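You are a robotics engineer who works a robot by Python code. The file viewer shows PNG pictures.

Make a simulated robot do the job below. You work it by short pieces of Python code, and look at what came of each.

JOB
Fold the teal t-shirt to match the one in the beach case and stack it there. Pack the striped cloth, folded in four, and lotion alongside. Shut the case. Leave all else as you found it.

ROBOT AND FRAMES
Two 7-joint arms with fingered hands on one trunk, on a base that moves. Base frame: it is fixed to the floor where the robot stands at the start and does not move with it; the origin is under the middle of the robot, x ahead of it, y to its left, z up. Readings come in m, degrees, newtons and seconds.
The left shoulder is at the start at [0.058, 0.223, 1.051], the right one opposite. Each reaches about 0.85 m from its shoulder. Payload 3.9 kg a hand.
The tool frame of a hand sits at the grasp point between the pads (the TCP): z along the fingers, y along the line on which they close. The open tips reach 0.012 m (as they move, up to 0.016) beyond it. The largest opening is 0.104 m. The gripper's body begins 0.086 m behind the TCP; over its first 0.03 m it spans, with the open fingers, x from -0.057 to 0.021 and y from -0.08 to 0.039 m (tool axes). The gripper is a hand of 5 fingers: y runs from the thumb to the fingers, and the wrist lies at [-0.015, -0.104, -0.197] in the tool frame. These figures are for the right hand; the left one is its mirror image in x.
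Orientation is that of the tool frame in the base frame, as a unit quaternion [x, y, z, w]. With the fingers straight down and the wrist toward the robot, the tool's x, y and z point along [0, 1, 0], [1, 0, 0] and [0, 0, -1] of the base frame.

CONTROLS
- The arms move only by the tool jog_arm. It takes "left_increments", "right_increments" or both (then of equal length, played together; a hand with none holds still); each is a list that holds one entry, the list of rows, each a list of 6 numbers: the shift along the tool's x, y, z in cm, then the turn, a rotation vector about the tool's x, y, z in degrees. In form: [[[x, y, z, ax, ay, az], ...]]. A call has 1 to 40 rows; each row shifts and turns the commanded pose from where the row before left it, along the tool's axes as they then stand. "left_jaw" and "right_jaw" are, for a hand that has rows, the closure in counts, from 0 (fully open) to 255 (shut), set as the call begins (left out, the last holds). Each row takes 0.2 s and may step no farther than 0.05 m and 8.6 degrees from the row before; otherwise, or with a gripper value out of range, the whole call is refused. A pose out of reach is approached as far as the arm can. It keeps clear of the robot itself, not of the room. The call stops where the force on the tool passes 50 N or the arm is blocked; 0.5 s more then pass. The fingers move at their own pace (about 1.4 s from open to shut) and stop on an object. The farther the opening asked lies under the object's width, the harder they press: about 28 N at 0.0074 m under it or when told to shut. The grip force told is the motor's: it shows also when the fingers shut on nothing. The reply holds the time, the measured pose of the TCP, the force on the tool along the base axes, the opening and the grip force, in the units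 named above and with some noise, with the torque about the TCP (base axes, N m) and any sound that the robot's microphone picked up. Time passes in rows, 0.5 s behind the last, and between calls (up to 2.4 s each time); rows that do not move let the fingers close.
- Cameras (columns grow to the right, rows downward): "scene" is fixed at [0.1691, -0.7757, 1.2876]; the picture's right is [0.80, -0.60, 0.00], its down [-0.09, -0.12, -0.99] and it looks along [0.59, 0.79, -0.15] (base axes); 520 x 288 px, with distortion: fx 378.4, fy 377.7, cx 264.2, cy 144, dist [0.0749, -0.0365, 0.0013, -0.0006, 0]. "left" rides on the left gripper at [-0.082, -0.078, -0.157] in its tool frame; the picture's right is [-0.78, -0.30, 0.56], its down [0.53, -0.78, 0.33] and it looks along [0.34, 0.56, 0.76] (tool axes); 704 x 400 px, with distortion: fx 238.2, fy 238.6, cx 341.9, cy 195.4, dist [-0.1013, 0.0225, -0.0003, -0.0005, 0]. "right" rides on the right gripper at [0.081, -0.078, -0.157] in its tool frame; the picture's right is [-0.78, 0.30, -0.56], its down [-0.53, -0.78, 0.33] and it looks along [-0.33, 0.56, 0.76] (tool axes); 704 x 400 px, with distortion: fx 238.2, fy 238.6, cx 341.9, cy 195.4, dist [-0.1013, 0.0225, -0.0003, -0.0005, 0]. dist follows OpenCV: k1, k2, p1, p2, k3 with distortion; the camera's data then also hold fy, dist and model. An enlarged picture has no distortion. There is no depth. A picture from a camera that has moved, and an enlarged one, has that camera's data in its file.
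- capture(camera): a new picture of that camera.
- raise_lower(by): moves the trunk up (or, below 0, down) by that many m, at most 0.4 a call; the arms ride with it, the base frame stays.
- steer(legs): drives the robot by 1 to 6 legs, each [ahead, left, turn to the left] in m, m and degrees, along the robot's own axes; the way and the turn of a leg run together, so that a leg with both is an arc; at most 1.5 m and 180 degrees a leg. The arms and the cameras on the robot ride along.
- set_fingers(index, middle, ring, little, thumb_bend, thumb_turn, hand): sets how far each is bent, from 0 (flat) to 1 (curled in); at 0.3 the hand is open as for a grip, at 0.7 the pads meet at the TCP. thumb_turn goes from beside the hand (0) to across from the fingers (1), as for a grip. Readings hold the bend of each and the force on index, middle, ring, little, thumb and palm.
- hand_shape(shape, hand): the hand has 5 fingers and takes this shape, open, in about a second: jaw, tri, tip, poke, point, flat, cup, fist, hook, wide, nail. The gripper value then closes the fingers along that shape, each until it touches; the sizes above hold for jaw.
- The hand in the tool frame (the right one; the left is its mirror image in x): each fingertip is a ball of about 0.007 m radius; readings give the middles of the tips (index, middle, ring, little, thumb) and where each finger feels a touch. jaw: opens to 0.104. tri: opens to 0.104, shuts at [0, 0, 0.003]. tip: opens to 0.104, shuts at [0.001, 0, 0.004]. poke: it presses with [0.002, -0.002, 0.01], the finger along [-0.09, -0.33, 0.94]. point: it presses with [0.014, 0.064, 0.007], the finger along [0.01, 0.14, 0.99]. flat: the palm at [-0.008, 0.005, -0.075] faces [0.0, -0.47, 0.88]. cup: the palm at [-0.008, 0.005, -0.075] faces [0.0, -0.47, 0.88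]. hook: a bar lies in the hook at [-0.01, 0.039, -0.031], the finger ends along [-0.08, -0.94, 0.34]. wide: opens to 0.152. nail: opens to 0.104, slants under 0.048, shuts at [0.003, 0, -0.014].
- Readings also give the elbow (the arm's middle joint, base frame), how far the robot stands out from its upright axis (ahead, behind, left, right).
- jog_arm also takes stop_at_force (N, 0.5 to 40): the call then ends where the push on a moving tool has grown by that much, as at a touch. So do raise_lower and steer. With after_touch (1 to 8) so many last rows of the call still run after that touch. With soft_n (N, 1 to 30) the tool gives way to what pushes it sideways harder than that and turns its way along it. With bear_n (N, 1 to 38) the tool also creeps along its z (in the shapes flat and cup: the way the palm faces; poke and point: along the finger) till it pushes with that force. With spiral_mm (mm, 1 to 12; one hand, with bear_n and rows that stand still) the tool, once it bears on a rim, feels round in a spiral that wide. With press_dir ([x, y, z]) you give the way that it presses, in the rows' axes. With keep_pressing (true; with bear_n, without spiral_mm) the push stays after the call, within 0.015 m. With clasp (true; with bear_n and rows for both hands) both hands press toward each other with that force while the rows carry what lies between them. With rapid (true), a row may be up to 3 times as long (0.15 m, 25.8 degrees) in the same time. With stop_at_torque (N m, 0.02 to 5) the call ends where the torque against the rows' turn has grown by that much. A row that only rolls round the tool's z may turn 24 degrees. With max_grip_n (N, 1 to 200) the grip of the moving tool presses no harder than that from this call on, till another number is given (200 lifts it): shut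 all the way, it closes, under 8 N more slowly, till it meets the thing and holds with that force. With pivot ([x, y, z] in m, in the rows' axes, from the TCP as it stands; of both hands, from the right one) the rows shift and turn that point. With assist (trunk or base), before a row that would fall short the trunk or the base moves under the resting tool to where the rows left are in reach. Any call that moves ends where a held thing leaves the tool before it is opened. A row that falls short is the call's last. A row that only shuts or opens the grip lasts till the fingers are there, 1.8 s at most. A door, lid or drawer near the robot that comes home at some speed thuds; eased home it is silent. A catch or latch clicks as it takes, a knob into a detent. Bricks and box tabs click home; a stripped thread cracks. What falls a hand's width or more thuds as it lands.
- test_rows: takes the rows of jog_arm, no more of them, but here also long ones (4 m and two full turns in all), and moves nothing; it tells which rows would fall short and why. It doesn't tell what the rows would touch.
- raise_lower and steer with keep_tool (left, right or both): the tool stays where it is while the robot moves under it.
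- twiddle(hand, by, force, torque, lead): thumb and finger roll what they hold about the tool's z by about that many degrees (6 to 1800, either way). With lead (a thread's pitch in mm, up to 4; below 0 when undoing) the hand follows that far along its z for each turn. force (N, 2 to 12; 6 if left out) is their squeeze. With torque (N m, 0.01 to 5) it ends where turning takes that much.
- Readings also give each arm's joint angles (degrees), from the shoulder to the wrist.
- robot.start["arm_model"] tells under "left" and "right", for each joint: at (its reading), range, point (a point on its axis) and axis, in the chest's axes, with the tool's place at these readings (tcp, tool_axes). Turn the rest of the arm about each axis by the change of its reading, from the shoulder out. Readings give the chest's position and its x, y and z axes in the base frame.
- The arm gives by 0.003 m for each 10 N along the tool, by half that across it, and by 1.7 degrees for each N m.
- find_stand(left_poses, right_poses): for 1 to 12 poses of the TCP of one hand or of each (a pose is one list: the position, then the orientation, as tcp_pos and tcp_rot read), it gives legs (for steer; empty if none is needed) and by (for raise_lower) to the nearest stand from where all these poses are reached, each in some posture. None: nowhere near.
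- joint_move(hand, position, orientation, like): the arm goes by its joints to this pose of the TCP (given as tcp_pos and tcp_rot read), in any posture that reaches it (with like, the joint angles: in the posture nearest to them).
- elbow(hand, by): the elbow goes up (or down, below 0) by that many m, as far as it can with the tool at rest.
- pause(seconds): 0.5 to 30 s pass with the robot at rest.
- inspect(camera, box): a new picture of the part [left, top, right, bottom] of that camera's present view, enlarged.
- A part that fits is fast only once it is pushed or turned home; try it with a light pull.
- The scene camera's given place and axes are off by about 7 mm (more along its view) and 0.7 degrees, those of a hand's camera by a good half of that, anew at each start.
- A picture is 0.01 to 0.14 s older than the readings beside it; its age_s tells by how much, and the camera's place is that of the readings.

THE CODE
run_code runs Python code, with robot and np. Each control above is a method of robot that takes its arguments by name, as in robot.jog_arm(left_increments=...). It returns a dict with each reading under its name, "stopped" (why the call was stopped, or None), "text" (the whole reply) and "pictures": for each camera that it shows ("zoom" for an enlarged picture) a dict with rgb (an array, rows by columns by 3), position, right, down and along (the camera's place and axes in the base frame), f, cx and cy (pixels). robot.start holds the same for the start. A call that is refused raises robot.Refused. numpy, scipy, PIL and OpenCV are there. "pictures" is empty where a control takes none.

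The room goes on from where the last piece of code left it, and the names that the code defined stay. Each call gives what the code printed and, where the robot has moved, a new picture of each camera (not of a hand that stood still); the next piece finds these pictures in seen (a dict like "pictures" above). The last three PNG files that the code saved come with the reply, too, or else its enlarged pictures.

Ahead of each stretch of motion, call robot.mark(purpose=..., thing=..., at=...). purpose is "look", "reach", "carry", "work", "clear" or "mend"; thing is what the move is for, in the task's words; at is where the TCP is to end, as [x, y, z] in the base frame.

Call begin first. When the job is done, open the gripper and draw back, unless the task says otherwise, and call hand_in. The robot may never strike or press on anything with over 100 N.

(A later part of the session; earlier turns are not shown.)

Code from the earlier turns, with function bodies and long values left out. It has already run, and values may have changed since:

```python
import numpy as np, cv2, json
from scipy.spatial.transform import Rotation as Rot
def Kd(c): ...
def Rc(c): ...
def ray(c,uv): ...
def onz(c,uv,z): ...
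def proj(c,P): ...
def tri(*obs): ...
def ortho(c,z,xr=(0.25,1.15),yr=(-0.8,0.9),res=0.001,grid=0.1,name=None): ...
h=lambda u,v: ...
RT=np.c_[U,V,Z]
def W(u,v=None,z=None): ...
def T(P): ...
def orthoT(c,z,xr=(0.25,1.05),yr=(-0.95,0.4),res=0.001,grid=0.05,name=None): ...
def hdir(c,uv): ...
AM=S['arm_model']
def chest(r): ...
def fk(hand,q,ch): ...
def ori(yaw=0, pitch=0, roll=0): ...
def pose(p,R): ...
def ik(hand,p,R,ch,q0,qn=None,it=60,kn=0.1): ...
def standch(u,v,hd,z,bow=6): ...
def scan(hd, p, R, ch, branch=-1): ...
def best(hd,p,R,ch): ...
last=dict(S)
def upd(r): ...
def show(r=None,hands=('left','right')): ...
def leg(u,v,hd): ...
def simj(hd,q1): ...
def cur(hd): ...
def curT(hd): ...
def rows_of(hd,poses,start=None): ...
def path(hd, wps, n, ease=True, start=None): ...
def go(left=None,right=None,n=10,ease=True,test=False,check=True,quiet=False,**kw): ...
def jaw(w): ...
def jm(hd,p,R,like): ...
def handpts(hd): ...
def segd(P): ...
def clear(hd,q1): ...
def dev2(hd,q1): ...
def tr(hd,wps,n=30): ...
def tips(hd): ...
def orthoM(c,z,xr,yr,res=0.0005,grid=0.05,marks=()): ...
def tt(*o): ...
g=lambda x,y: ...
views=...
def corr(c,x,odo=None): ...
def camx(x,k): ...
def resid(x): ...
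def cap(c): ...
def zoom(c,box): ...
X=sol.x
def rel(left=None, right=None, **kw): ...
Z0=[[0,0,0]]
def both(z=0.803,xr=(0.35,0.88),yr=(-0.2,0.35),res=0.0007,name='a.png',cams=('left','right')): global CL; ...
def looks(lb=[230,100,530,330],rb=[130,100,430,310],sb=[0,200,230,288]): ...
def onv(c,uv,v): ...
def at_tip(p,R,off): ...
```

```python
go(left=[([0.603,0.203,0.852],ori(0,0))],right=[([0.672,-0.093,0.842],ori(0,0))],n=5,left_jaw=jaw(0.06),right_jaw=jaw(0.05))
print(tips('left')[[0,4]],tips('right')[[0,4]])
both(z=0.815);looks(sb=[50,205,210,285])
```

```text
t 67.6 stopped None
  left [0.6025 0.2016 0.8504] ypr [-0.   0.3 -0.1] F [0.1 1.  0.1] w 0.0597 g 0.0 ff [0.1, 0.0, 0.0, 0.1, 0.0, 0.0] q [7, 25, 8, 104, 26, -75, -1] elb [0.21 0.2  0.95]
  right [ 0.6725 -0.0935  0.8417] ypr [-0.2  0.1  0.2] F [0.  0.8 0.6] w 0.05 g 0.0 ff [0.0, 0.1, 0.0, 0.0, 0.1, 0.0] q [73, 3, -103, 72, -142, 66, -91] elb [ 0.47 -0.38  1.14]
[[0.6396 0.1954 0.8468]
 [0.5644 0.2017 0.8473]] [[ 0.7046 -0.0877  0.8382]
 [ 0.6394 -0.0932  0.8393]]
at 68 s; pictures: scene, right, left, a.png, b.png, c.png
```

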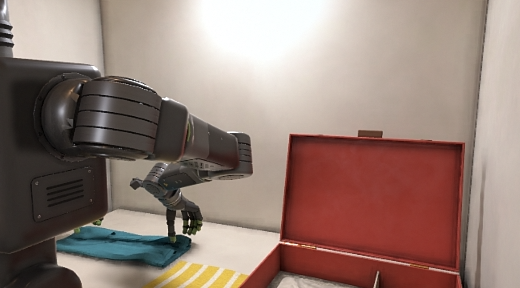

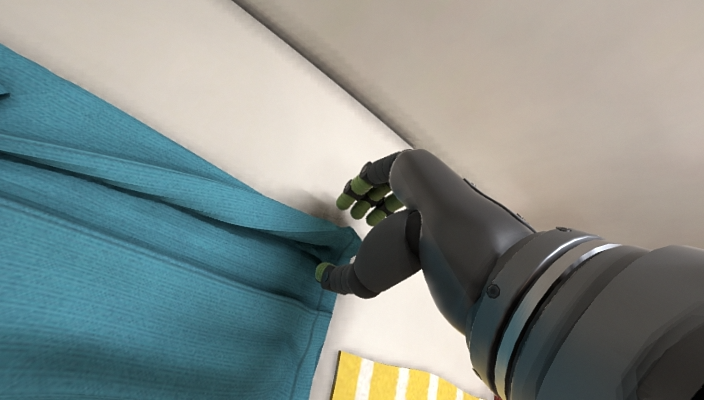

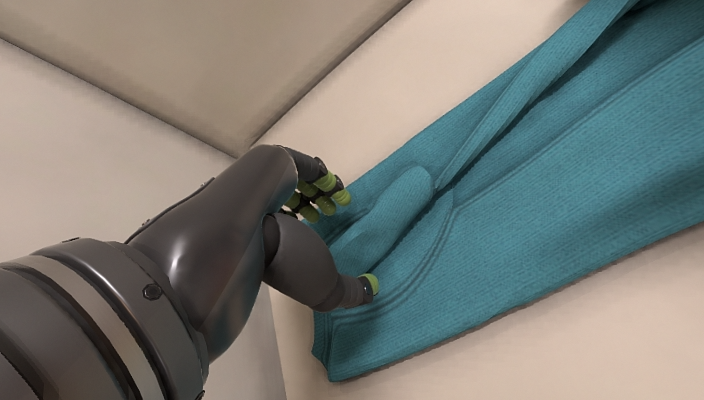

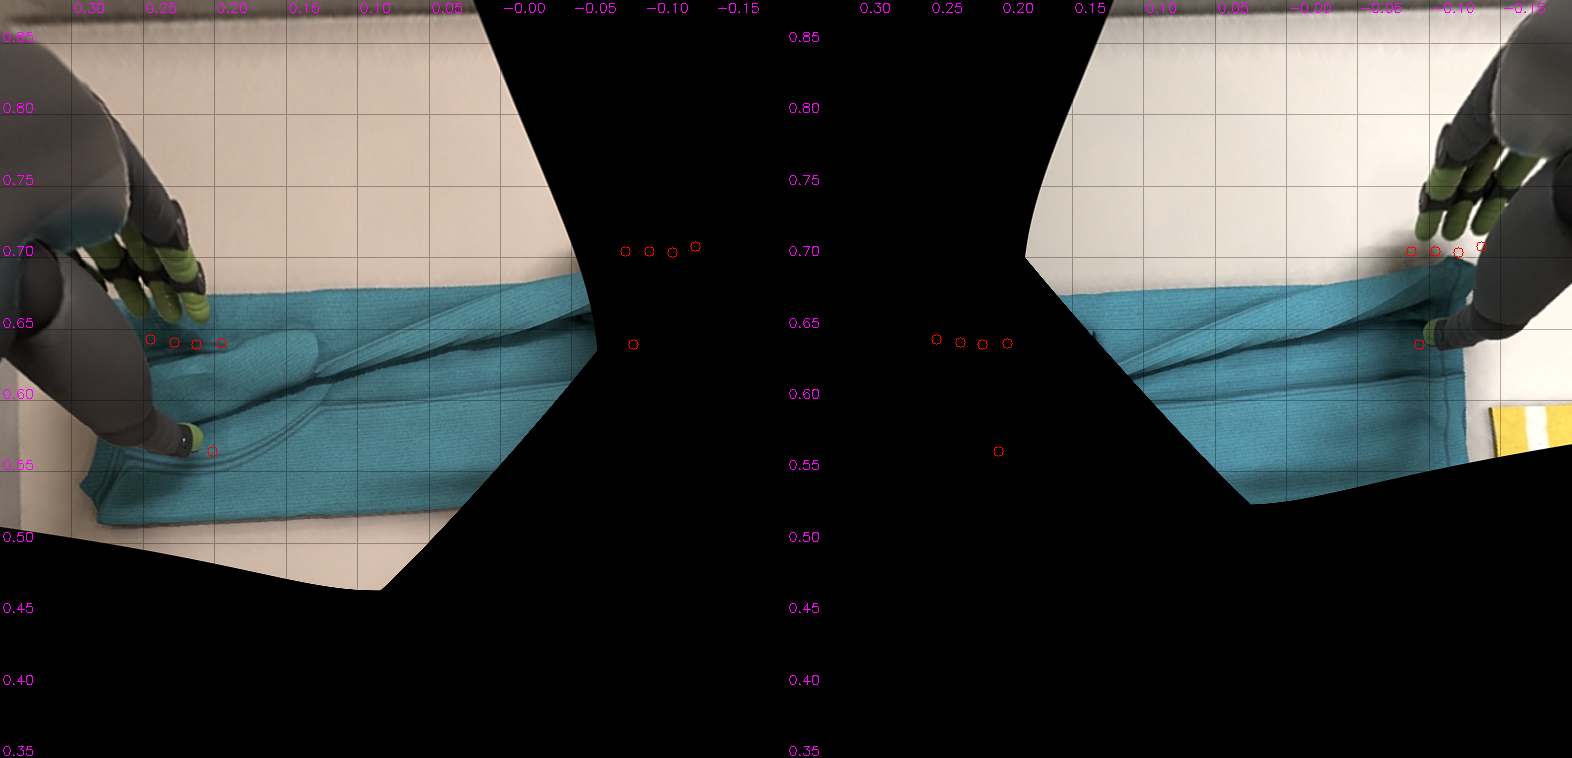

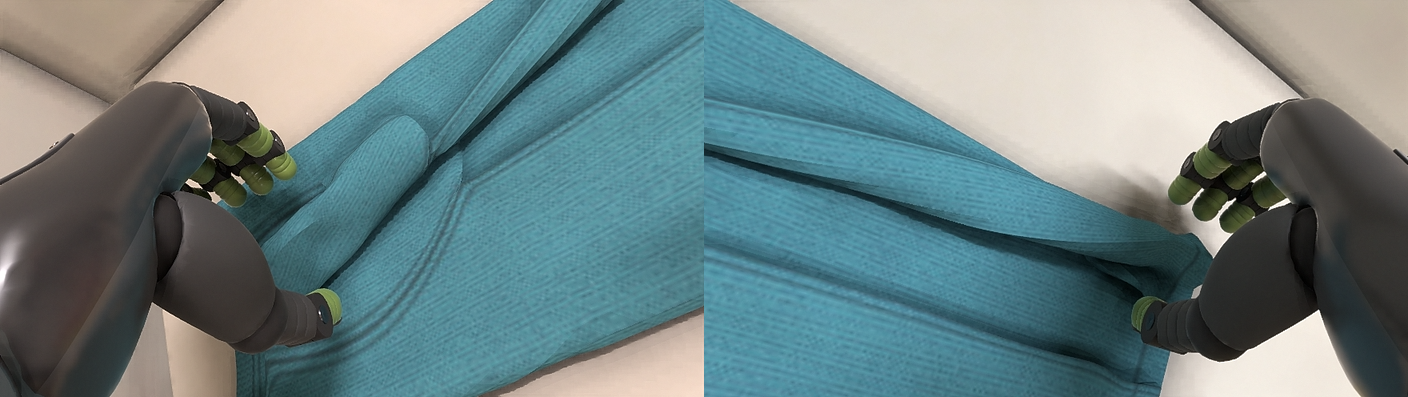

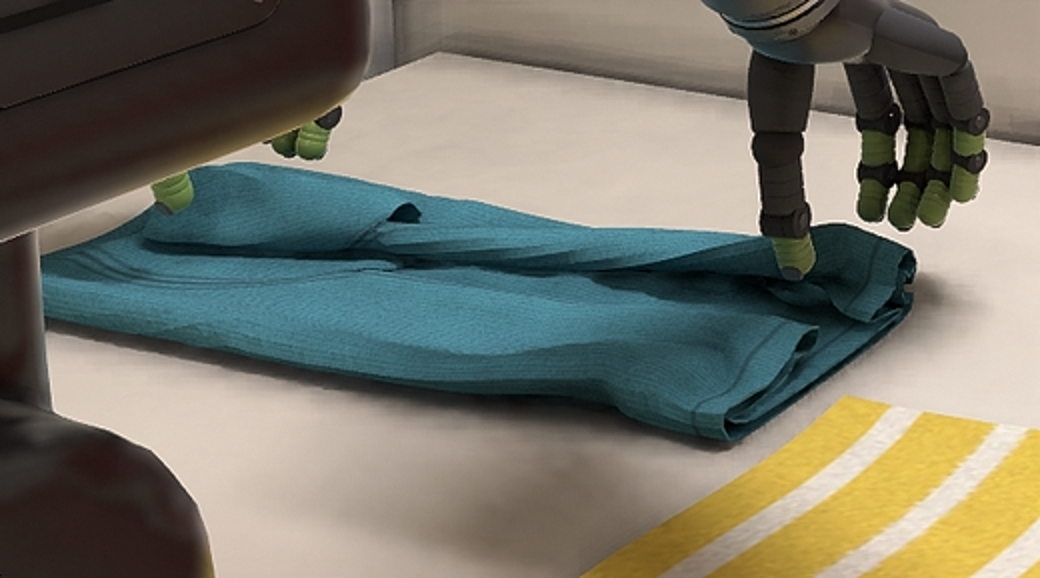

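```python
FI_O=[0,0.059,0.004];Rm=ori(0,-14)
go(left=[at_tip([0.662,0.203,0.852],ori(0,-6),FI_O),at_tip([0.662,0.203,0.834],Rm,FI_O)],right=[at_tip([0.722,-0.085,0.842],ori(0,-6),FI_O),at_tip([0.72,-0.085,0.824],Rm,FI_O)],n=6,left_jaw=0,right_jaw=0)
print(tips('left')[[0,4]],tips('right')[[0,4]])
go(left=[at_tip([0.64,0.203,0.83],Rm,FI_O),at_tip([0.575,0.203,0.828],Rm,FI_O)],right=[at_tip([0.69,-0.085,0.825],Rm,FI_O),at_tip([0.655,-0.085,0.829],Rm,FI_O)],n=8)
both(z=0.815);looks(lb=[230,100,530,330],rb=[130,70,430,280],sb=[50,205,210,285])
```

```text
t 69.3 stopped None
  left [0.6051 0.2032 0.8544] ypr [  0.2 -14.1  -0. ] F [ 0.7 -0.3 -0.1] w 0.0982 g 0.1 ff [0.0, 0.0, 0.0, 0.0, 0.0, 0.1] q [19, 27, 2, 95, 27, -90, 1] elb [0.26 0.21 0.97]
  right [ 0.6623 -0.0855  0.8426] ypr [ -0.1 -13.9  -0.3] F [-0.9 -0.  -0.2] w 0.095 g 0.0 ff [0.0, 0.0, 0.0, 0.1, 0.1, 0.1] q [73, -2, -98, 61, -124, 67, -108] elb [ 0.47 -0.36  1.14]
[[0.6612 0.1969 0.838 ]
 [0.5468 0.2035 0.8674]] [[ 0.717  -0.0797  0.8266]
 [ 0.6044 -0.0854  0.856 ]]
t 71.4 stopped None
  left [0.5183 0.2049 0.8471] ypr [ -0.4 -14.1   0. ] F [ 0.2 -0.1 -0.3] w 0.0982 g 0.0 ff [0.0, 0.0, 0.0, 0.0, 0.1, 0.1] q [2, 29, 9, 111, 30, -91, 2] elb [0.18 0.22 0.96]
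  right [ 0.5992 -0.0858  0.8467] ypr [  0.  -14.1   0.1] F [-0.4 -0.1 -0.7] w 0.095 g 0.1 ff [0.0, 0.1, 0.0, 0.0, 0.0, 0.0] q [74, 4, -100, 79, -128, 72, -95] elb [ 0.47 -0.38  1.14]
at 73 s; pictures: scene, right, left, a.png, b.png, c.png
```

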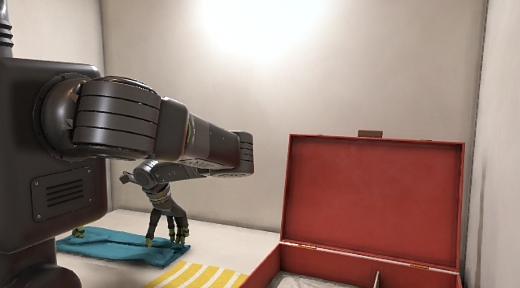

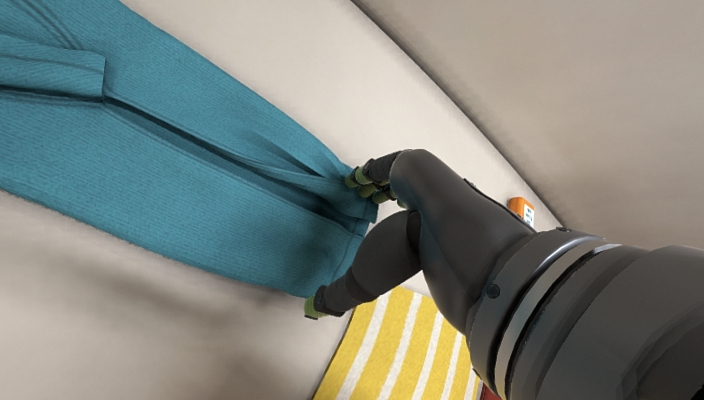

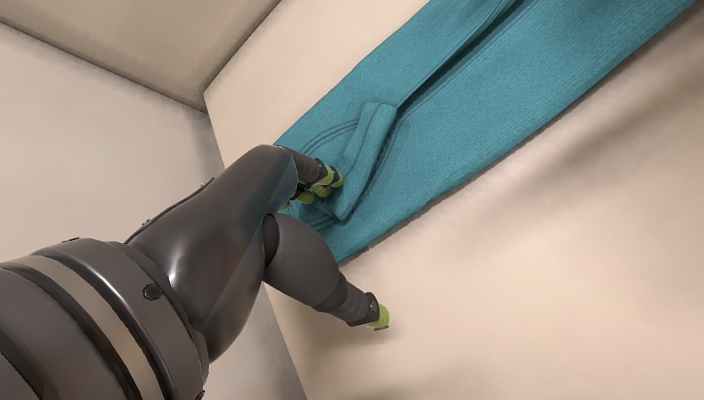

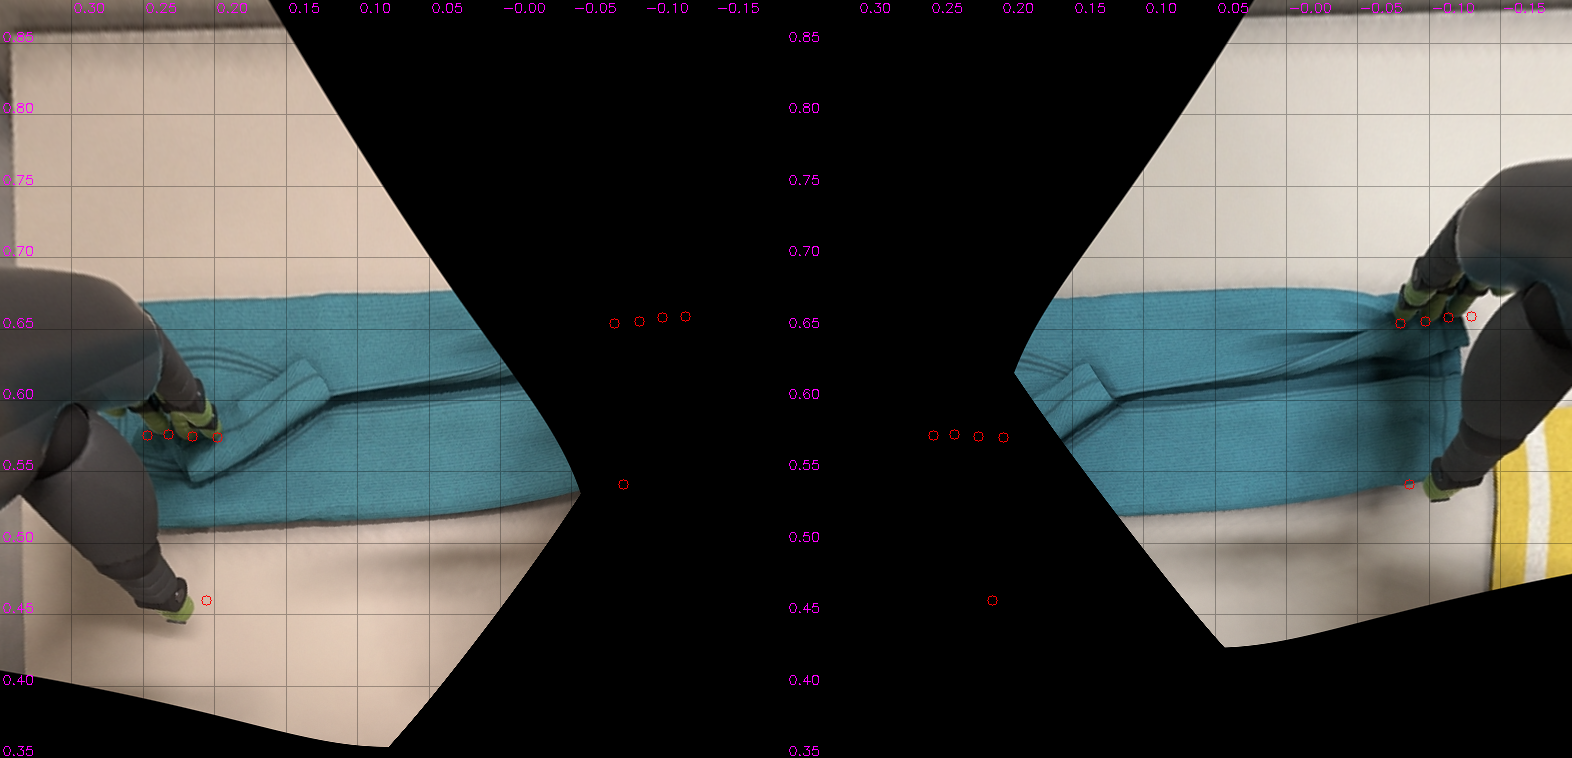

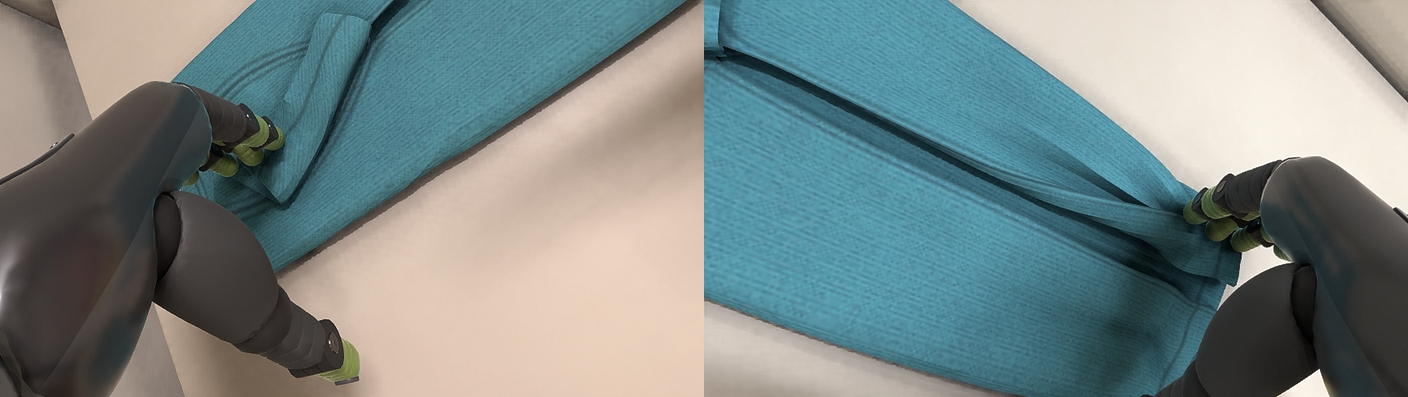

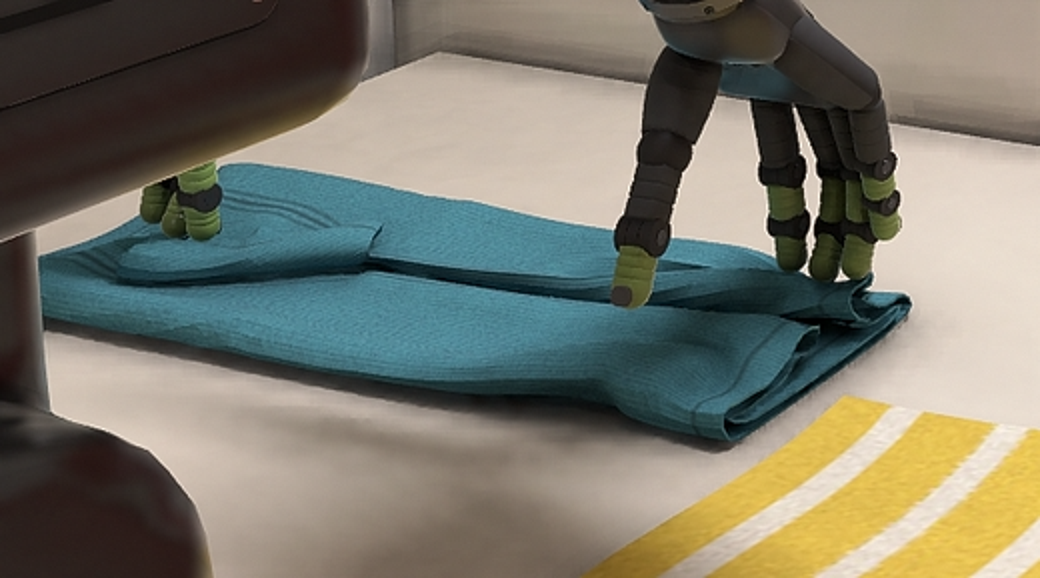

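```python
go(right=[at_tip([0.61,-0.085,0.826],Rm,FI_O),at_tip([0.592,-0.085,0.835],Rm,FI_O),([0.53,-0.11,0.91],ori(0,-8))],left=[([0.517,0.203,0.875],Rm),([0.525,0.19,0.925],ori(0,-5))],n=10)
both(z=0.815);looks(lb=[230,0,630,300],rb=[0,0,400,300],sb=[50,205,210,285])
```

```text
t 77.5 stopped None
  left [0.5245 0.1879 0.9225] ypr [ 0.1 -5.2 -0.2] F [-0.9  0.1 -0.8] w 0.0982 g 0.2 ff [0.0, 0.0, 0.1, 0.0, 0.0, 0.0] q [4, 29, 13, 123, 31, -96, 6] elb [0.19 0.22 0.96]
  right [ 0.5301 -0.1096  0.91  ] ypr [ 0.1 -8.   0.3] F [ 0.6 -0.5 -0.6] w 0.095 g 0.0 ff [0.0, 0.0, 0.0, 0.1, 0.1, 0.0] q [78, 11, -100, 106, -134, 86, -80] elb [ 0.47 -0.43  1.17]
at 79 s; pictures: scene, right, left, a.png, b.png, c.png
```

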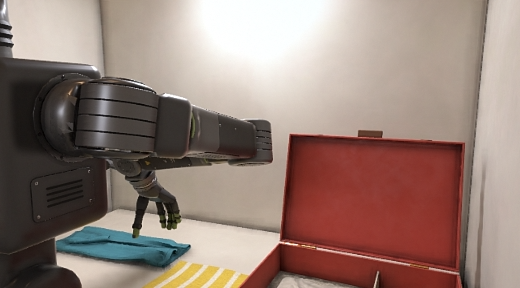

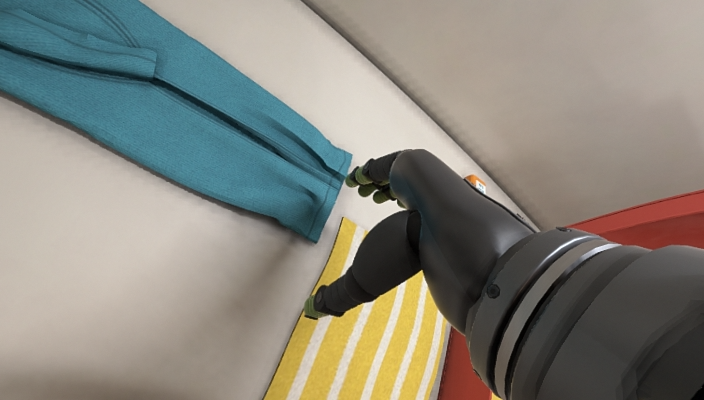

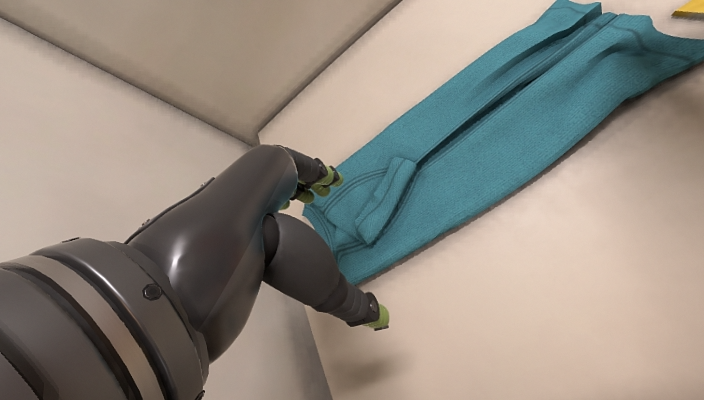

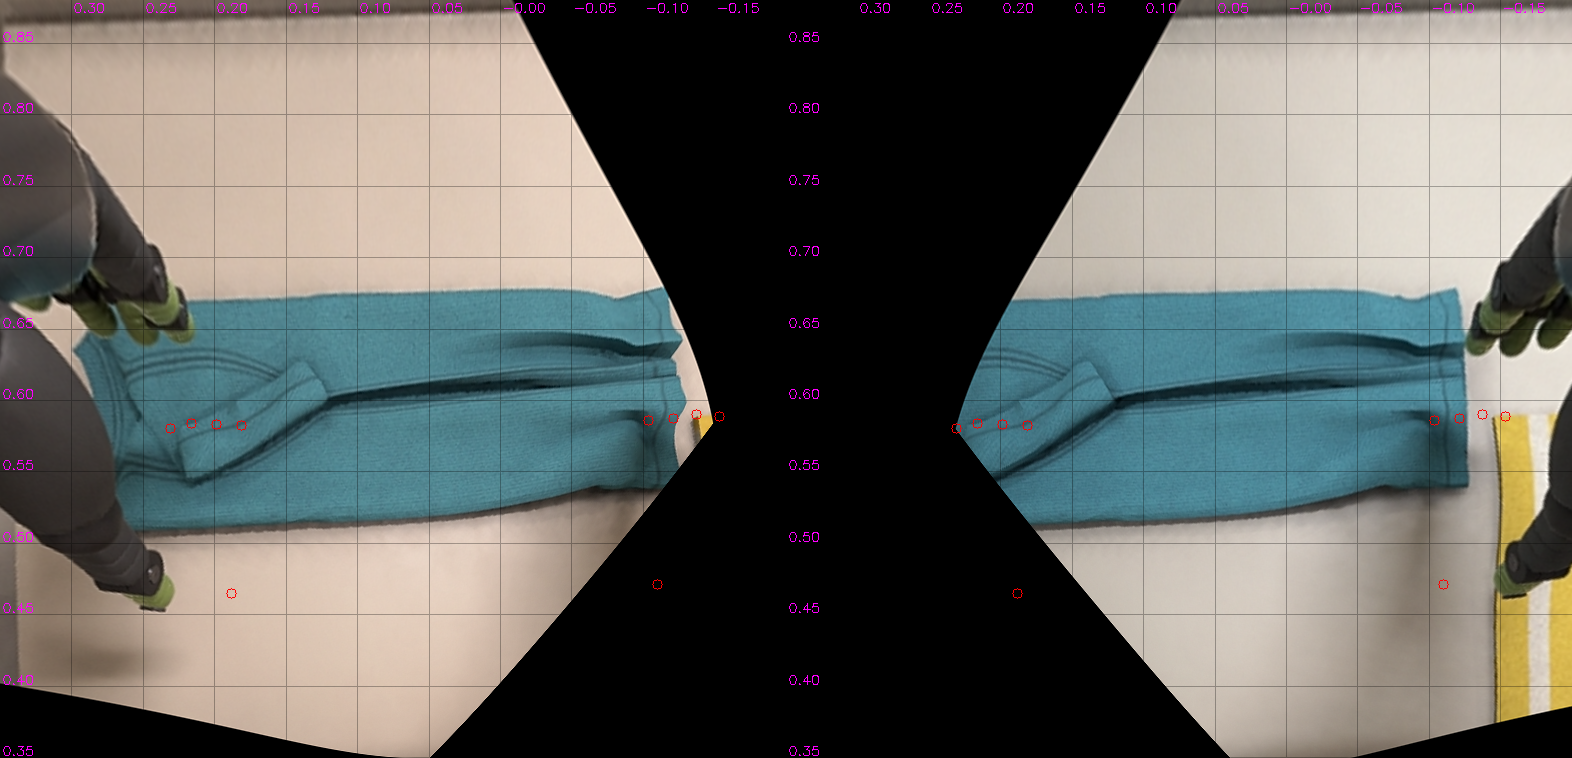

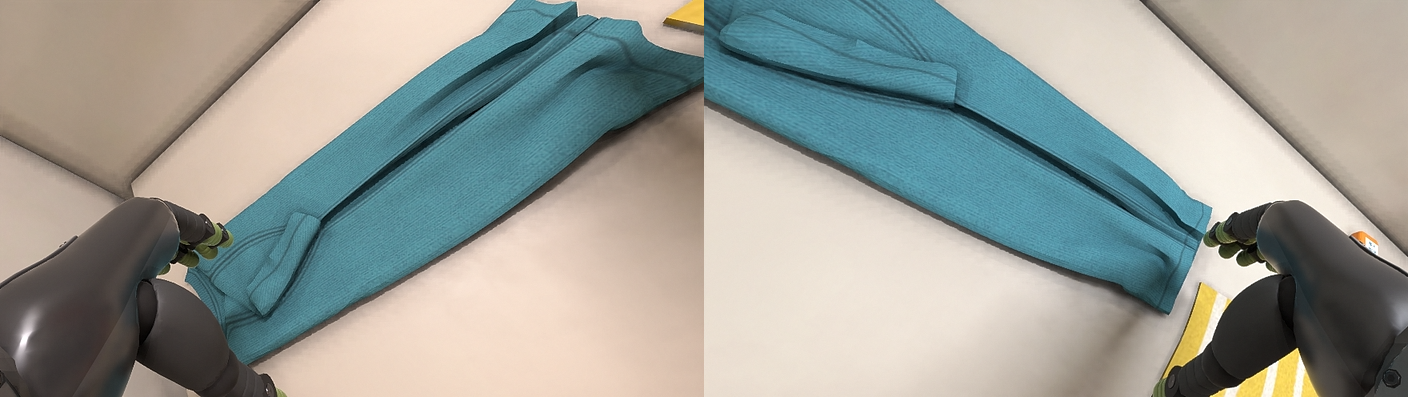

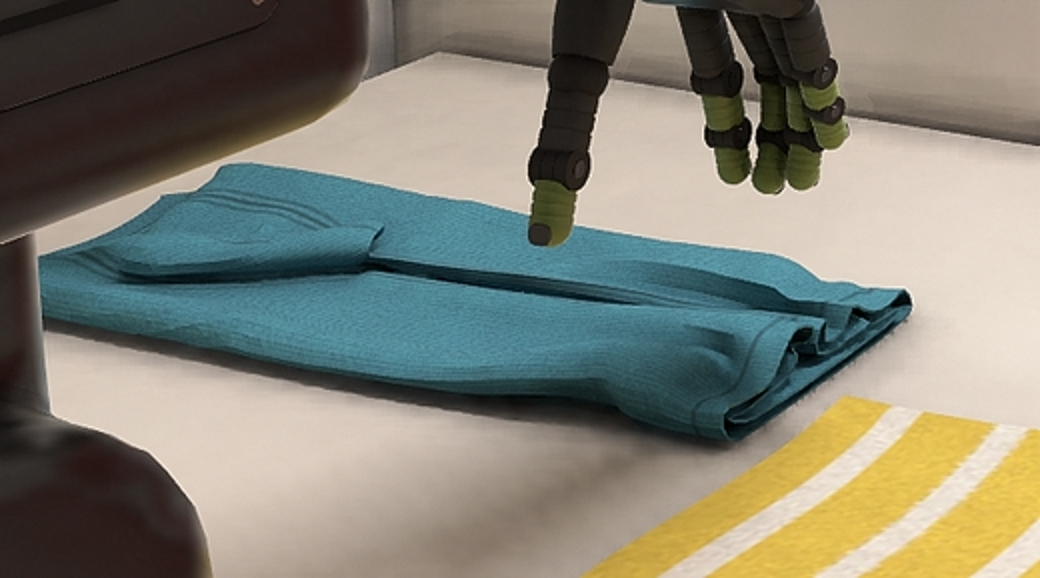

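```python
for yw in (90,80):
    pre=[([0.57,0.235,0.93],ori(yw/2,-5)),([0.594,0.259,0.87],ori(yw,-6)),([0.594,0.259,0.818],ori(yw,-6))]
    for pe in (0,10,20):
        arc=[([0.594,0.23,0.82],ori(yw,-6)),([0.594,0.19,0.91],ori(yw,0)),([0.595,0.09,0.955],ori(yw,pe/2)),([0.598,0.0,0.92],ori(yw,pe)),([0.6,-0.045,0.86],ori(yw,pe))]
        print(yw,pe,tr('left',pre+arc,40))
ch=chest(last)
for p,R in (([0.594,0.259,0.818],ori(90,-6)),([0.595,0.09,0.955],ori(90,0)),([0.6,-0.045,0.86],ori(90,0)),([0.6,-0.045,0.86],ori(90,10))):
    o=[x for x in scan('left',W(p),R,ch) if x[0]>0]
    print(p,[(round(m),q.round().astype(int).tolist(),e.round(2).tolist()) for m,q,e in o[::3]])
print(tr('right',[([0.52,-0.33,0.98],ori())],8))
```

```text
90 0 left hand would fall short: row 40 (row 40: the arm would meet the other arm; short by 0.009 m and 0.0 degrees; the last pose is in reach with the trunk moved by -0.05 m; with assist the robot looks for a place from which the rows are in reach)
90 10 left hand would fall short: row 40 (row 40: the arm would meet the other arm; short by 0.024 m and 0.0 degrees; the last pose is in reach with the trunk moved by -0.05 m; with assist the robot looks for a place from which the rows are in reach)
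90 20 left hand would fall short: row 39, 40 (row 39: the arm would meet the other arm; short by 0.022 m and 0.0 degrees; the last pose is in reach with the trunk moved by -0.05 m; with assist the robot looks for a place from which the rows are in reach)
80 0 left hand would fall short: row 40 (row 40: the arm would meet the other arm; short by 0.021 m and 0.0 degrees; the last pose is in reach with the trunk moved by -0.05 m; with assist the robot looks for a place from which the rows are in reach)
80 10 left hand would fall short: row 39, 40 (row 39: the arm would meet the other arm; short by 0.021 m and 0.0 degrees; the last pose is in reach with the trunk moved by -0.05 m; with assist the robot looks for a place from which the rows are in reach)
80 20 left hand would fall short: row 36, 37, 38, 39, 40 (row 36: the arm would meet the other arm; short by 0.017 m and 2.0 degrees; the last pose is in reach with the trunk moved by -0.1 m; with assist the robot looks for a place from which the rows are in reach)
[0.594, 0.259, 0.818] [(17, [23, 4, 16, 86, -33, -98, 66], [0.3, 0.09, 0.95]), (11, [21, 19, -2, 86, -13, -104, 82], [0.28, 0.17, 0.96]), (10, [25, 34, -21, 86, 8, -105, 98], [0.28, 0.24, 1.0]), (14, [34, 46, -43, 86, 26, -101, 113], [0.3, 0.29, 1.05]), (21, [49, 53, -68, 86, 40, -94, 124], [0.32, 0.31, 1.1]), (30, [67, 54, -95, 86, 52, -85, 132], [0.34, 0.32, 1.15]), (25, [84, 51, -122, 86, 63, -75, 138], [0.37, 0.31, 1.2]), (0, [98, 41, -147, 86, 75, -62, 144], [0.41, 0.27, 1.26]), (8, [34, -15, 43, 86, -57, -81, 49], [0.34, -0.01, 0.98]), (2, [87, -21, 125, 86, -116, -27, 45], [0.46, -0.04, 1.21]), (8, [94, -14, 139, 86, -141, -19, 62], [0.47, -0.01, 1.24])]
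[0.595, 0.09, 0.955] [(3, [85, 36, -99, 99, 67, -112, 152], [0.43, 0.24, 1.21]), (16, [102, 31, -122, 99, 81, -97, 156], [0.44, 0.22, 1.29])]
[0.6, -0.045, 0.86] [(4, [71, 13, -96, 78, 60, -111, 158], [0.46, 0.12, 1.13]), (9, [85, 9, -118, 78, 79, -97, 163], [0.48, 0.09, 1.2]), (9, [97, -1, -138, 78, 98, -80, 163], [0.48, 0.05, 1.26])]
[0.6, -0.045, 0.86] [(2, [75, 5, -106, 71, 64, -113, 159], [0.47, 0.07, 1.15]), (9, [87, -1, -127, 71, 85, -99, 163], [0.48, 0.04, 1.21])]
every row is in reach
at 82 s; pictures: scene
```

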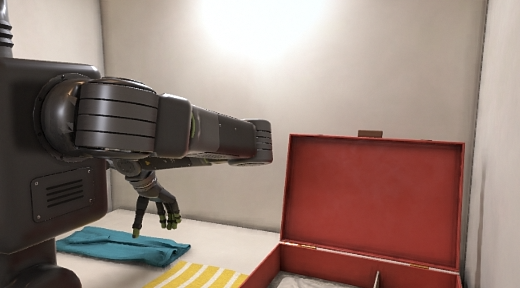

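```python
def vline(obs):
    A=[];b=[]
    for c,uv in obs:
        o,d=ray(c,uv);o=(o@RT)[:2];d=(d@RT)[:2];n=np.array([-d[1],d[0]])/np.linalg.norm(d);A.append(n);b.append(n@o)
    x=np.linalg.lstsq(np.array(A),np.array(b),rcond=None)[0];return x.round(3),(np.array(A)@x-b).round(3)
cs={k:camx(X,k) for k in views}
print('left corner',vline([(CL['left'],(2,21)),(CL['left'],(200,115)),(cs['L1'],(2,196)),(cs['L1'],(130,220)),(cs['S'],h(222,350)),(cs['S'],h(215,200))]))
print('right corner',vline([(cs['R0'],h(910,2)),(cs['R1'],(500,184)),(cs['R1'],(700,115)),(cs['R2'],(700,27)),(cs['S'],h(975,5)),(cs['S'],h(935,420))]))
def stch(u,v,hd,z=1.241):
    Rz=Rot.from_euler('z',30+hd,degrees=True).as_matrix()
    return W(u,v,z)+Rz@np.array([-0.028,0,0]),Rz
def rep(hd,keys,ch):
    out=[]
    for p,R in keys:
        b=best(hd,p,R,ch);out.append(None if b is None else (round(b[0]),b[2].round(2).tolist()))
    return out
fold=[([0.594,0.259,0.818],ori(90,-6)),([0.595,0.09,0.955],ori(90,0)),([0.6,-0.045,0.86],ori(90,10)),([0.595,0.05,0.82],ori(-90,12)),([0.595,0.0,1.06],ori(-70,0))]
for st in [(0.145,-0.16,0),(0.145,-0.25,0),(0.145,-0.25,-10),(0.145,-0.32,0)]: print(st,rep('left',fold,stch(*st)))
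place=[([0.57,-0.555,1.06],ori(0,0)),([0.48,-0.555,0.95],ori(0,0)),([0.435,-0.555,0.845],ori(0,0))]
for st in [(0.1,-0.40,0),(0.05,-0.40,0),(0.05,-0.48,0),(0.05,-0.40,-20),(0.0,-0.40,-20),(0.0,-0.48,-15),(0.1,-0.32,-20),(0.0,-0.32,-30)]: print(st,rep('left',place,stch(*st)))
```

```text
left corner (array([0.891, 0.396]), array([-0.009,  0.002, -0.005, -0.001,  0.005,  0.008]))
right corner (array([ 0.922, -0.875]), array([ 0.001, -0.003,  0.002, -0.001,  0.   , -0.   ]))
(0.145, -0.16, 0) [(34, [0.36, 0.31, 1.19]), (16, [0.44, 0.22, 1.29]), (9, [0.48, 0.06, 1.19]), (49, [0.34, 0.29, 1.08]), (40, [0.36, 0.32, 1.29])]
(0.145, -0.25, 0) [(41, [0.33, 0.25, 1.18]), (20, [0.4, 0.19, 1.29]), (11, [0.47, 0.05, 1.19]), (42, [0.32, 0.21, 1.09]), (44, [0.31, 0.26, 1.26])]
(0.145, -0.25, -10) [(43, [0.34, 0.26, 1.2]), (15, [0.41, 0.21, 1.27]), (5, [0.5, 0.07, 1.19]), (44, [0.33, 0.23, 1.09]), (36, [0.32, 0.27, 1.24])]
(0.145, -0.32, 0) [(45, [0.31, 0.18, 1.17]), (22, [0.36, 0.16, 1.27]), (13, [0.45, 0.04, 1.2]), (35, [0.34, 0.15, 1.11]), (46, [0.29, 0.2, 1.24])]
(0.1, -0.4, 0) [(15, [0.43, -0.24, 1.26]), (15, [0.42, -0.24, 1.14]), (16, [0.34, -0.24, 1.02])]
(0.05, -0.4, 0) [(14, [0.38, -0.25, 1.25]), (16, [0.37, -0.24, 1.16]), (16, [0.31, -0.24, 1.04])]
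(0.05, -0.48, 0) [(28, [0.39, -0.25, 1.27]), (29, [0.39, -0.24, 1.21]), (27, [0.36, -0.24, 1.1])]
(0.05, -0.4, -20) [(35, [0.45, -0.24, 1.32]), (32, [0.45, -0.27, 1.27]), (28, [0.44, -0.28, 1.16])]
(0.0, -0.4, -20) [(37, [0.41, -0.25, 1.3]), (35, [0.41, -0.26, 1.25]), (31, [0.39, -0.26, 1.15])]
(0.0, -0.48, -15) [(39, [0.39, -0.25, 1.3]), (36, [0.4, -0.26, 1.25]), (32, [0.38, -0.26, 1.15])]
(0.1, -0.32, -20) [(23, [0.48, -0.24, 1.3]), (19, [0.48, -0.26, 1.21]), (16, [0.44, -0.27, 1.11])]
(0.0, -0.32, -30) [(35, [0.42, -0.25, 1.31]), (32, [0.42, -0.26, 1.24]), (30, [0.41, -0.27, 1.15])]
at 82 s; pictures: none, as the robot has not moved
```

```python
def predict(hd,wps,n=20,ch=None,q0=None,start=None,every=3):
    ch=chest(last) if ch is None else ch;q=np.array(last[hd+'_joint angles'] if q0 is None else q0,float);rg=np.array(AM[hd]['range'])
    for k,(P,R) in enumerate(path(hd,wps,n,False,start)):
        for i in range(25):
            p,Rr,pts,ax=fk(hd,q,ch);e=np.r_[P-p,0.3*Rot.from_matrix(R@Rr.T).as_rotvec()]
            if np.linalg.norm(e)<3e-4:break
            J=np.r_[np.cross(ax,p-pts).T,0.3*ax.T];w=np.ones(7)
            for _ in range(3):
                Jw=J*w;dq=np.degrees(w*(Jw.T@np.linalg.solve(Jw@Jw.T+1e-4*np.eye(6),e)))
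                bad=((q<=rg[:,0]+.01)&(dq<0))|((q>=rg[:,1]-.01)&(dq>0))
                if not bad.any():break
                w[bad]=0
            q=np.clip(q+dq*min(1,15/max(np.abs(dq).max(),1e-9)),rg[:,0],rg[:,1])
        if k%every==every-1 or k==n-1: print('  ',T(P).round(2),q.round().astype(int).tolist(),'elb',T(pts[3]).round(2),'err',round(np.linalg.norm(e),3))
    return q
robot.mark(purpose='reach',thing='teal t-shirt, collar end',at=list(W(0.594,0.259,0.818)))
r=upd(robot.steer(legs=[[0,-0.14,0]],keep_tool='left'));show();print(r['robot x, y, heading'],r['stands out'])
predict('right',[([0.50,-0.42,1.0],ori())],6)
pre=[([0.57,0.235,0.93],ori(45,-5)),([0.594,0.259,0.87],ori(90,-6)),([0.594,0.259,0.818],ori(90,-6))]
arc=[([0.594,0.23,0.82],ori(90,-6)),([0.594,0.19,0.91],ori(90,0)),([0.595,0.09,0.955],ori(90,5)),([0.598,0.0,0.92],ori(90,10)),([0.6,-0.045,0.86],ori(90,10))]
predict('left',pre+arc,36)
```

```text
t 85.5 stopped None
  left [0.5248 0.1843 0.9227] ypr [ 0.2 -5.2 -0.2] F [-0.4 -0.2 -0.2] w 0.0982 g 0.0 ff [0.0, 0.0, 0.0, 0.0, 0.0, 0.1] q [2, 38, 28, 105, 44, -90, -11] elb [0.18 0.13 0.99]
  right [ 0.5297 -0.2528  0.9103] ypr [ 0.3 -7.9  0.2] F [-1.  -0.3  0. ] w 0.095 g 0.0 ff [0.0, 0.1, 0.0, 0.0, 0.0, 0.0] q [78, 11, -100, 106, -134, 86, -80] elb [ 0.47 -0.57  1.17]
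[0.2752, -0.1943, 29.9] [0.468, 0.331, 0.554, 0.32]
   [ 0.51 -0.34  0.96] [83, 26, -100, 124, -135, 89, -78] elb [ 0.45 -0.65  1.2 ] err 0.0
   [ 0.5  -0.42  1.  ] [89, 43, -99, 138, -135, 88, -82] elb [ 0.4  -0.74  1.23] err 0.0
   [0.54 0.2  0.93] [7, 37, 26, 103, 34, -91, 2] elb [0.2  0.12 0.99] err 0.0
   [0.56 0.22 0.93] [12, 36, 23, 101, 23, -92, 14] elb [0.22 0.12 0.99] err 0.0
   [0.57 0.24 0.93] [17, 34, 20, 97, 13, -95, 26] elb [0.25 0.11 0.99] err 0.0
   [0.58 0.25 0.92] [21, 32, 17, 92, 3, -97, 38] elb [0.27 0.1  0.99] err 0.0
   [0.59 0.26 0.9 ] [26, 29, 16, 84, -7, -97, 50] elb [0.29 0.08 0.99] err 0.0
   [0.59 0.26 0.87] [28, 26, 15, 75, -14, -97, 62] elb [0.31 0.07 0.99] err 0.0
   [0.59 0.23 0.82] [25, 22, 14, 74, -16, -93, 67] elb [0.3  0.05 0.97] err 0.0
   [0.59 0.2  0.89] [27, 21, 10, 87, -21, -105, 65] elb [0.31 0.04 0.97] err 0.0
   [0.59 0.15 0.94] [29, 17, 4, 96, -29, -115, 64] elb [0.32 0.02 0.97] err 0.0
   [0.6  0.07 0.95] [30, 2, 3, 99, -49, -115, 59] elb [ 0.33 -0.07  0.96] err 0.0
   [0.6  0.   0.92] [27, -5, -5, 95, -56, -114, 69] elb [ 0.32 -0.11  0.96] err 0.0
   [ 0.6  -0.04  0.86] [23, -10, -7, 86, -57, -109, 80] elb [ 0.3  -0.14  0.95] err 0.0
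at 86 s; pictures: scene, right
```

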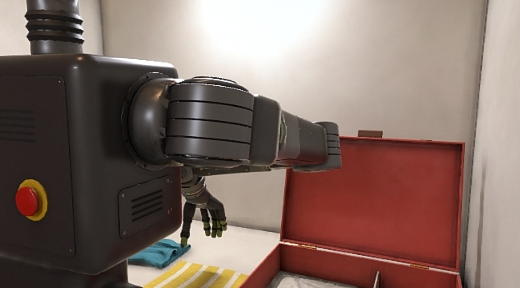

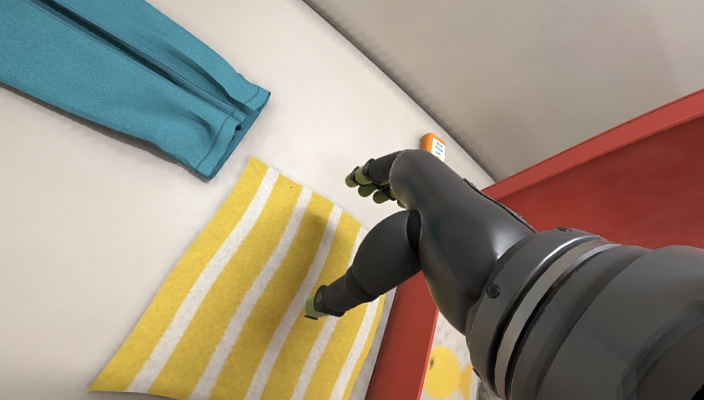

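```python
predict('right',[([0.54,-0.36,0.98],ori(22,-5))],6)
go(left=[([0.565,0.23,0.925],ori(45,-5)),([0.594,0.256,0.862],ori(90,-6))],right=[([0.54,-0.36,0.98],ori(22,-5))],n=16,left_jaw=jaw(0.052))
both(z=0.812,xr=(0.42,0.76),yr=(-0.2,0.36),res=0.0006);looks(lb=[230,100,530,330],rb=[0,0,400,260],sb=None)
```

```text
[ 0.53 -0.31  0.95] [83, 23, -100, 116, -132, 79, -92] elb [ 0.46 -0.64  1.2 ] err 0.0
   [ 0.54 -0.36  0.98] [88, 37, -99, 123, -127, 70, -108] elb [ 0.43 -0.7   1.23] err 0.0
t 91.9 stopped None
  left [0.5937 0.2567 0.8621] ypr [89.7 -5.7 -0.4] F [-0.   0.6 -0.1] w 0.0517 g 0.0 ff [0.0, 0.1, 0.0, 0.1, 0.0, 0.0] q [28, 25, 16, 76, -15, -96, 62] elb [0.31 0.06 0.99]
  right [ 0.5398 -0.3611  0.9796] ypr [21.8 -5.1  0. ] F [-0.1 -0.5  0.3] w 0.095 g 0.0 ff [0.0, 0.0, 0.1, 0.0, 0.1, 0.0] q [88, 36, -99, 123, -127, 71, -107] elb [ 0.43 -0.7   1.23]
at 93 s; pictures: scene, right, left, a.png, b.png
```

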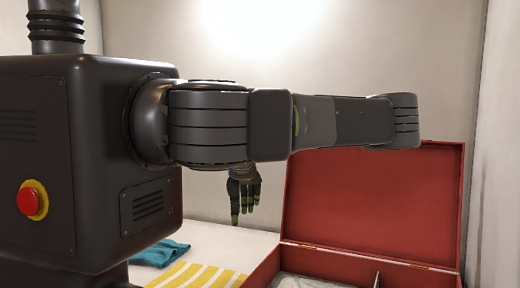

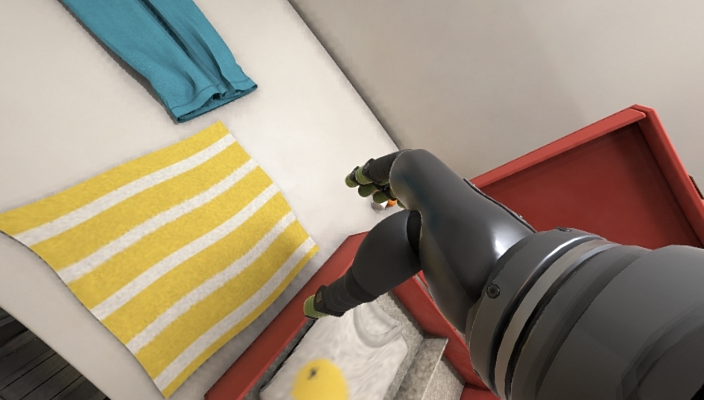

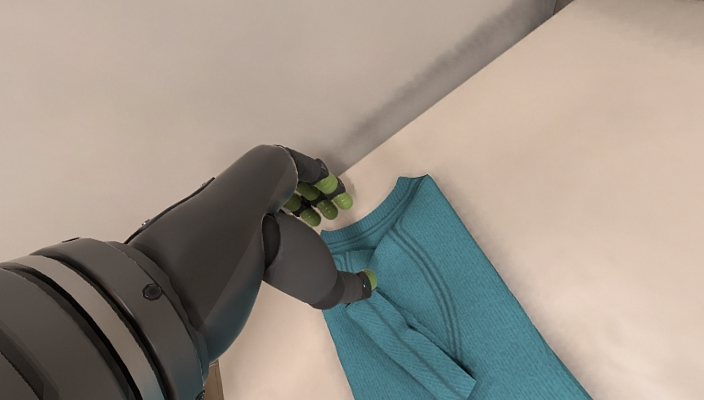

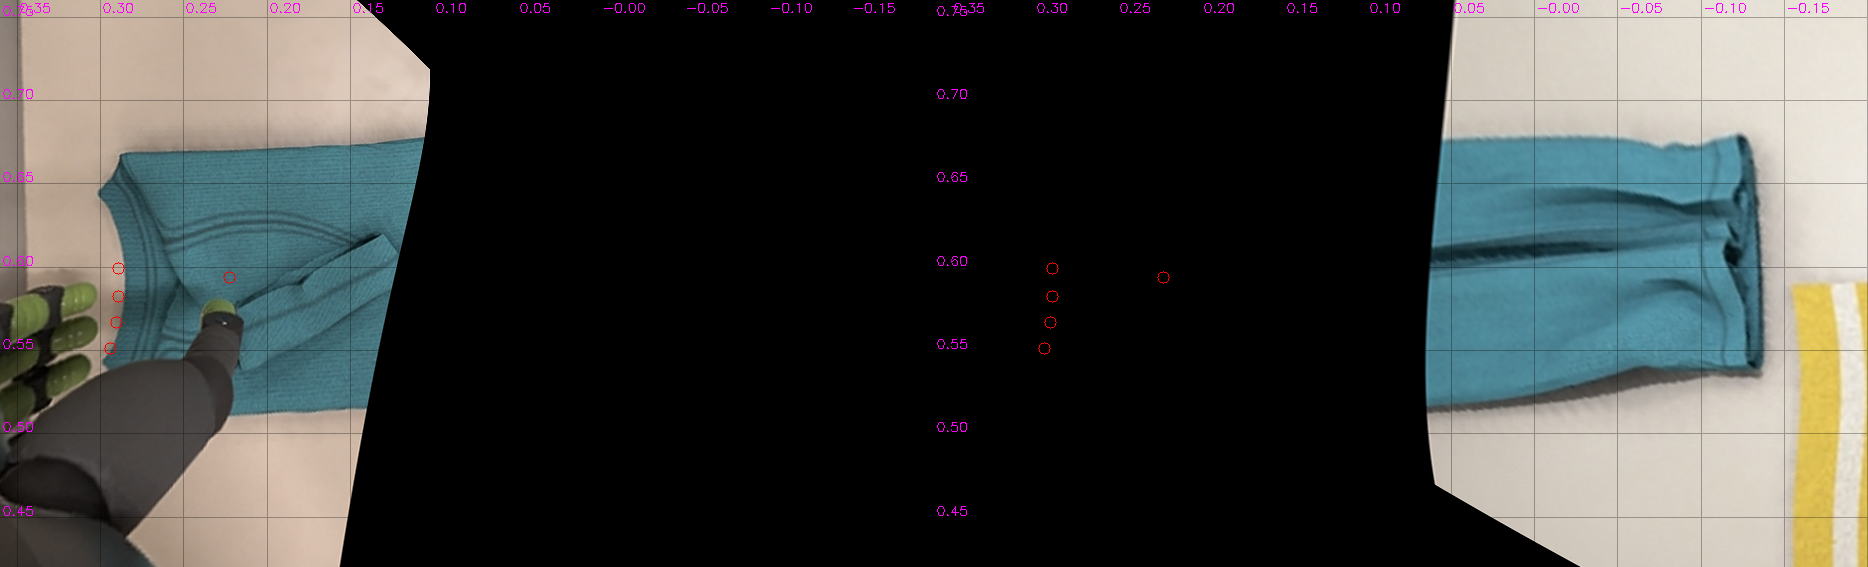

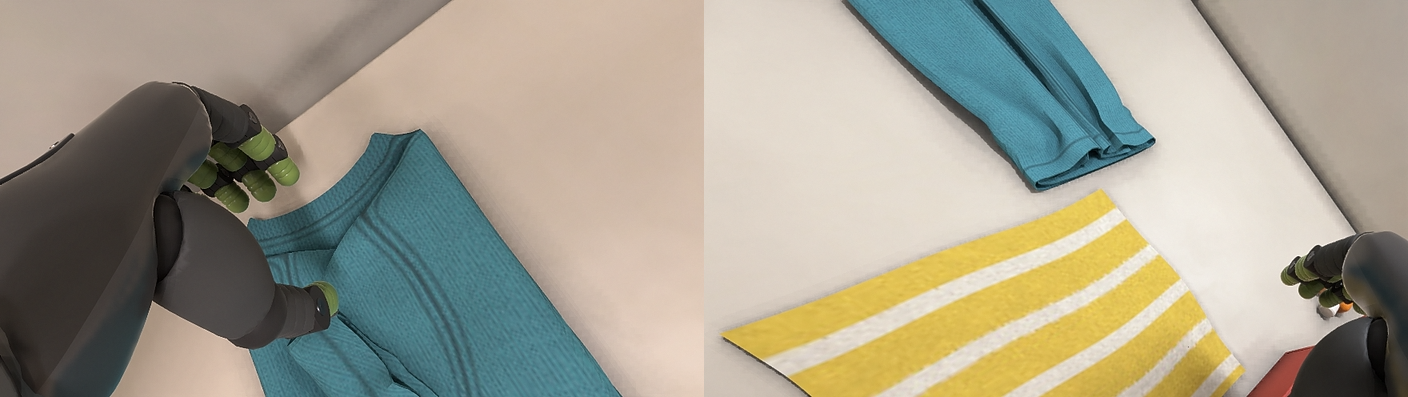

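```python
go(left=[([0.596,0.249,0.83],ori(90,-6))],n=3)
r=rel(left=Z0*8,bear_n=6);print(T(r['left_torque']))
robot.mark(purpose='work',thing='teal t-shirt, pinch the collar end',at=list(W(0.596,0.225,0.816)))
rel(left=[[0,-0.008,0]],left_jaw=jaw(0.038),bear_n=6)
rel(left=[[0,-0.009,0]],left_jaw=jaw(0.024),bear_n=6)
rel(left=[[0,-0.005,0],[0,0,0],[0,0,0]],left_jaw=255,bear_n=5)
print(last['left_fingertips'])
both(z=0.812,xr=(0.42,0.76),yr=(-0.2,0.36),res=0.0006);looks(lb=[230,130,500,350],rb=None,sb=None)
```

```text
t 95.7 stopped None
  left [0.5954 0.2497 0.8289] ypr [90.1 -6.1  0.3] F [-0.1 -0.2 -0.5] w 0.0517 g 0.0 ff [0.1, 0.0, 0.0, 0.1, 0.0, 0.1] q [27, 23, 16, 72, -16, -92, 64] elb [0.31 0.05 0.98]
t 97.5 stopped None
  left [0.596  0.247  0.8148] ypr [90.1 -5.7  0.2] F [-0.1  1.1  4.8] w 0.0517 g 0.0 ff [0.1, 0.0, 0.0, 0.0, 0.1, 0.0] q [26, 22, 16, 70, -16, -90, 65] elb [0.3  0.05 0.98]
[ 0.1439  0.0093 -0.02  ]
t 98.3 stopped None
  left [0.5972 0.2395 0.814 ] ypr [90.1 -5.8  0.1] F [-0.1  0.4  2.8] w 0.039 g 23.9 ff [0.0, 0.0, 0.0, 0.0, 0.1, 0.0] q [26, 22, 15, 71, -17, -90, 66] elb [0.3  0.05 0.98]
t 99.1 stopped None
  left [0.5953 0.2305 0.8132] ypr [90.1 -6.   0.2] F [0.4 0.2 4.3] w 0.0182 g 5.3 ff [0.1, 0.0, 0.0, 0.0, 0.1, 0.0] q [26, 21, 15, 72, -17, -91, 66] elb [0.3  0.04 0.97]
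t 100.3 stopped None
  left [0.5974 0.2247 0.8139] ypr [90.  -5.9  0. ] F [0.3 0.3 3.9] w 0.0081 g 27.7 ff [0.0, 0.1, 0.0, 0.1, 0.1, 0.0] q [25, 20, 15, 73, -18, -91, 66] elb [0.3  0.03 0.98]
[[-0.0028, 0.0129, 0.0032], [0.0105, 0.011, 0.0035], [0.028, 0.0072, 0.0005], [0.0424, 0.0079, -0.0123], [-0.001, -0.0024, -0.0003]]
at 101 s; pictures: scene, left, a.png, b.png
```

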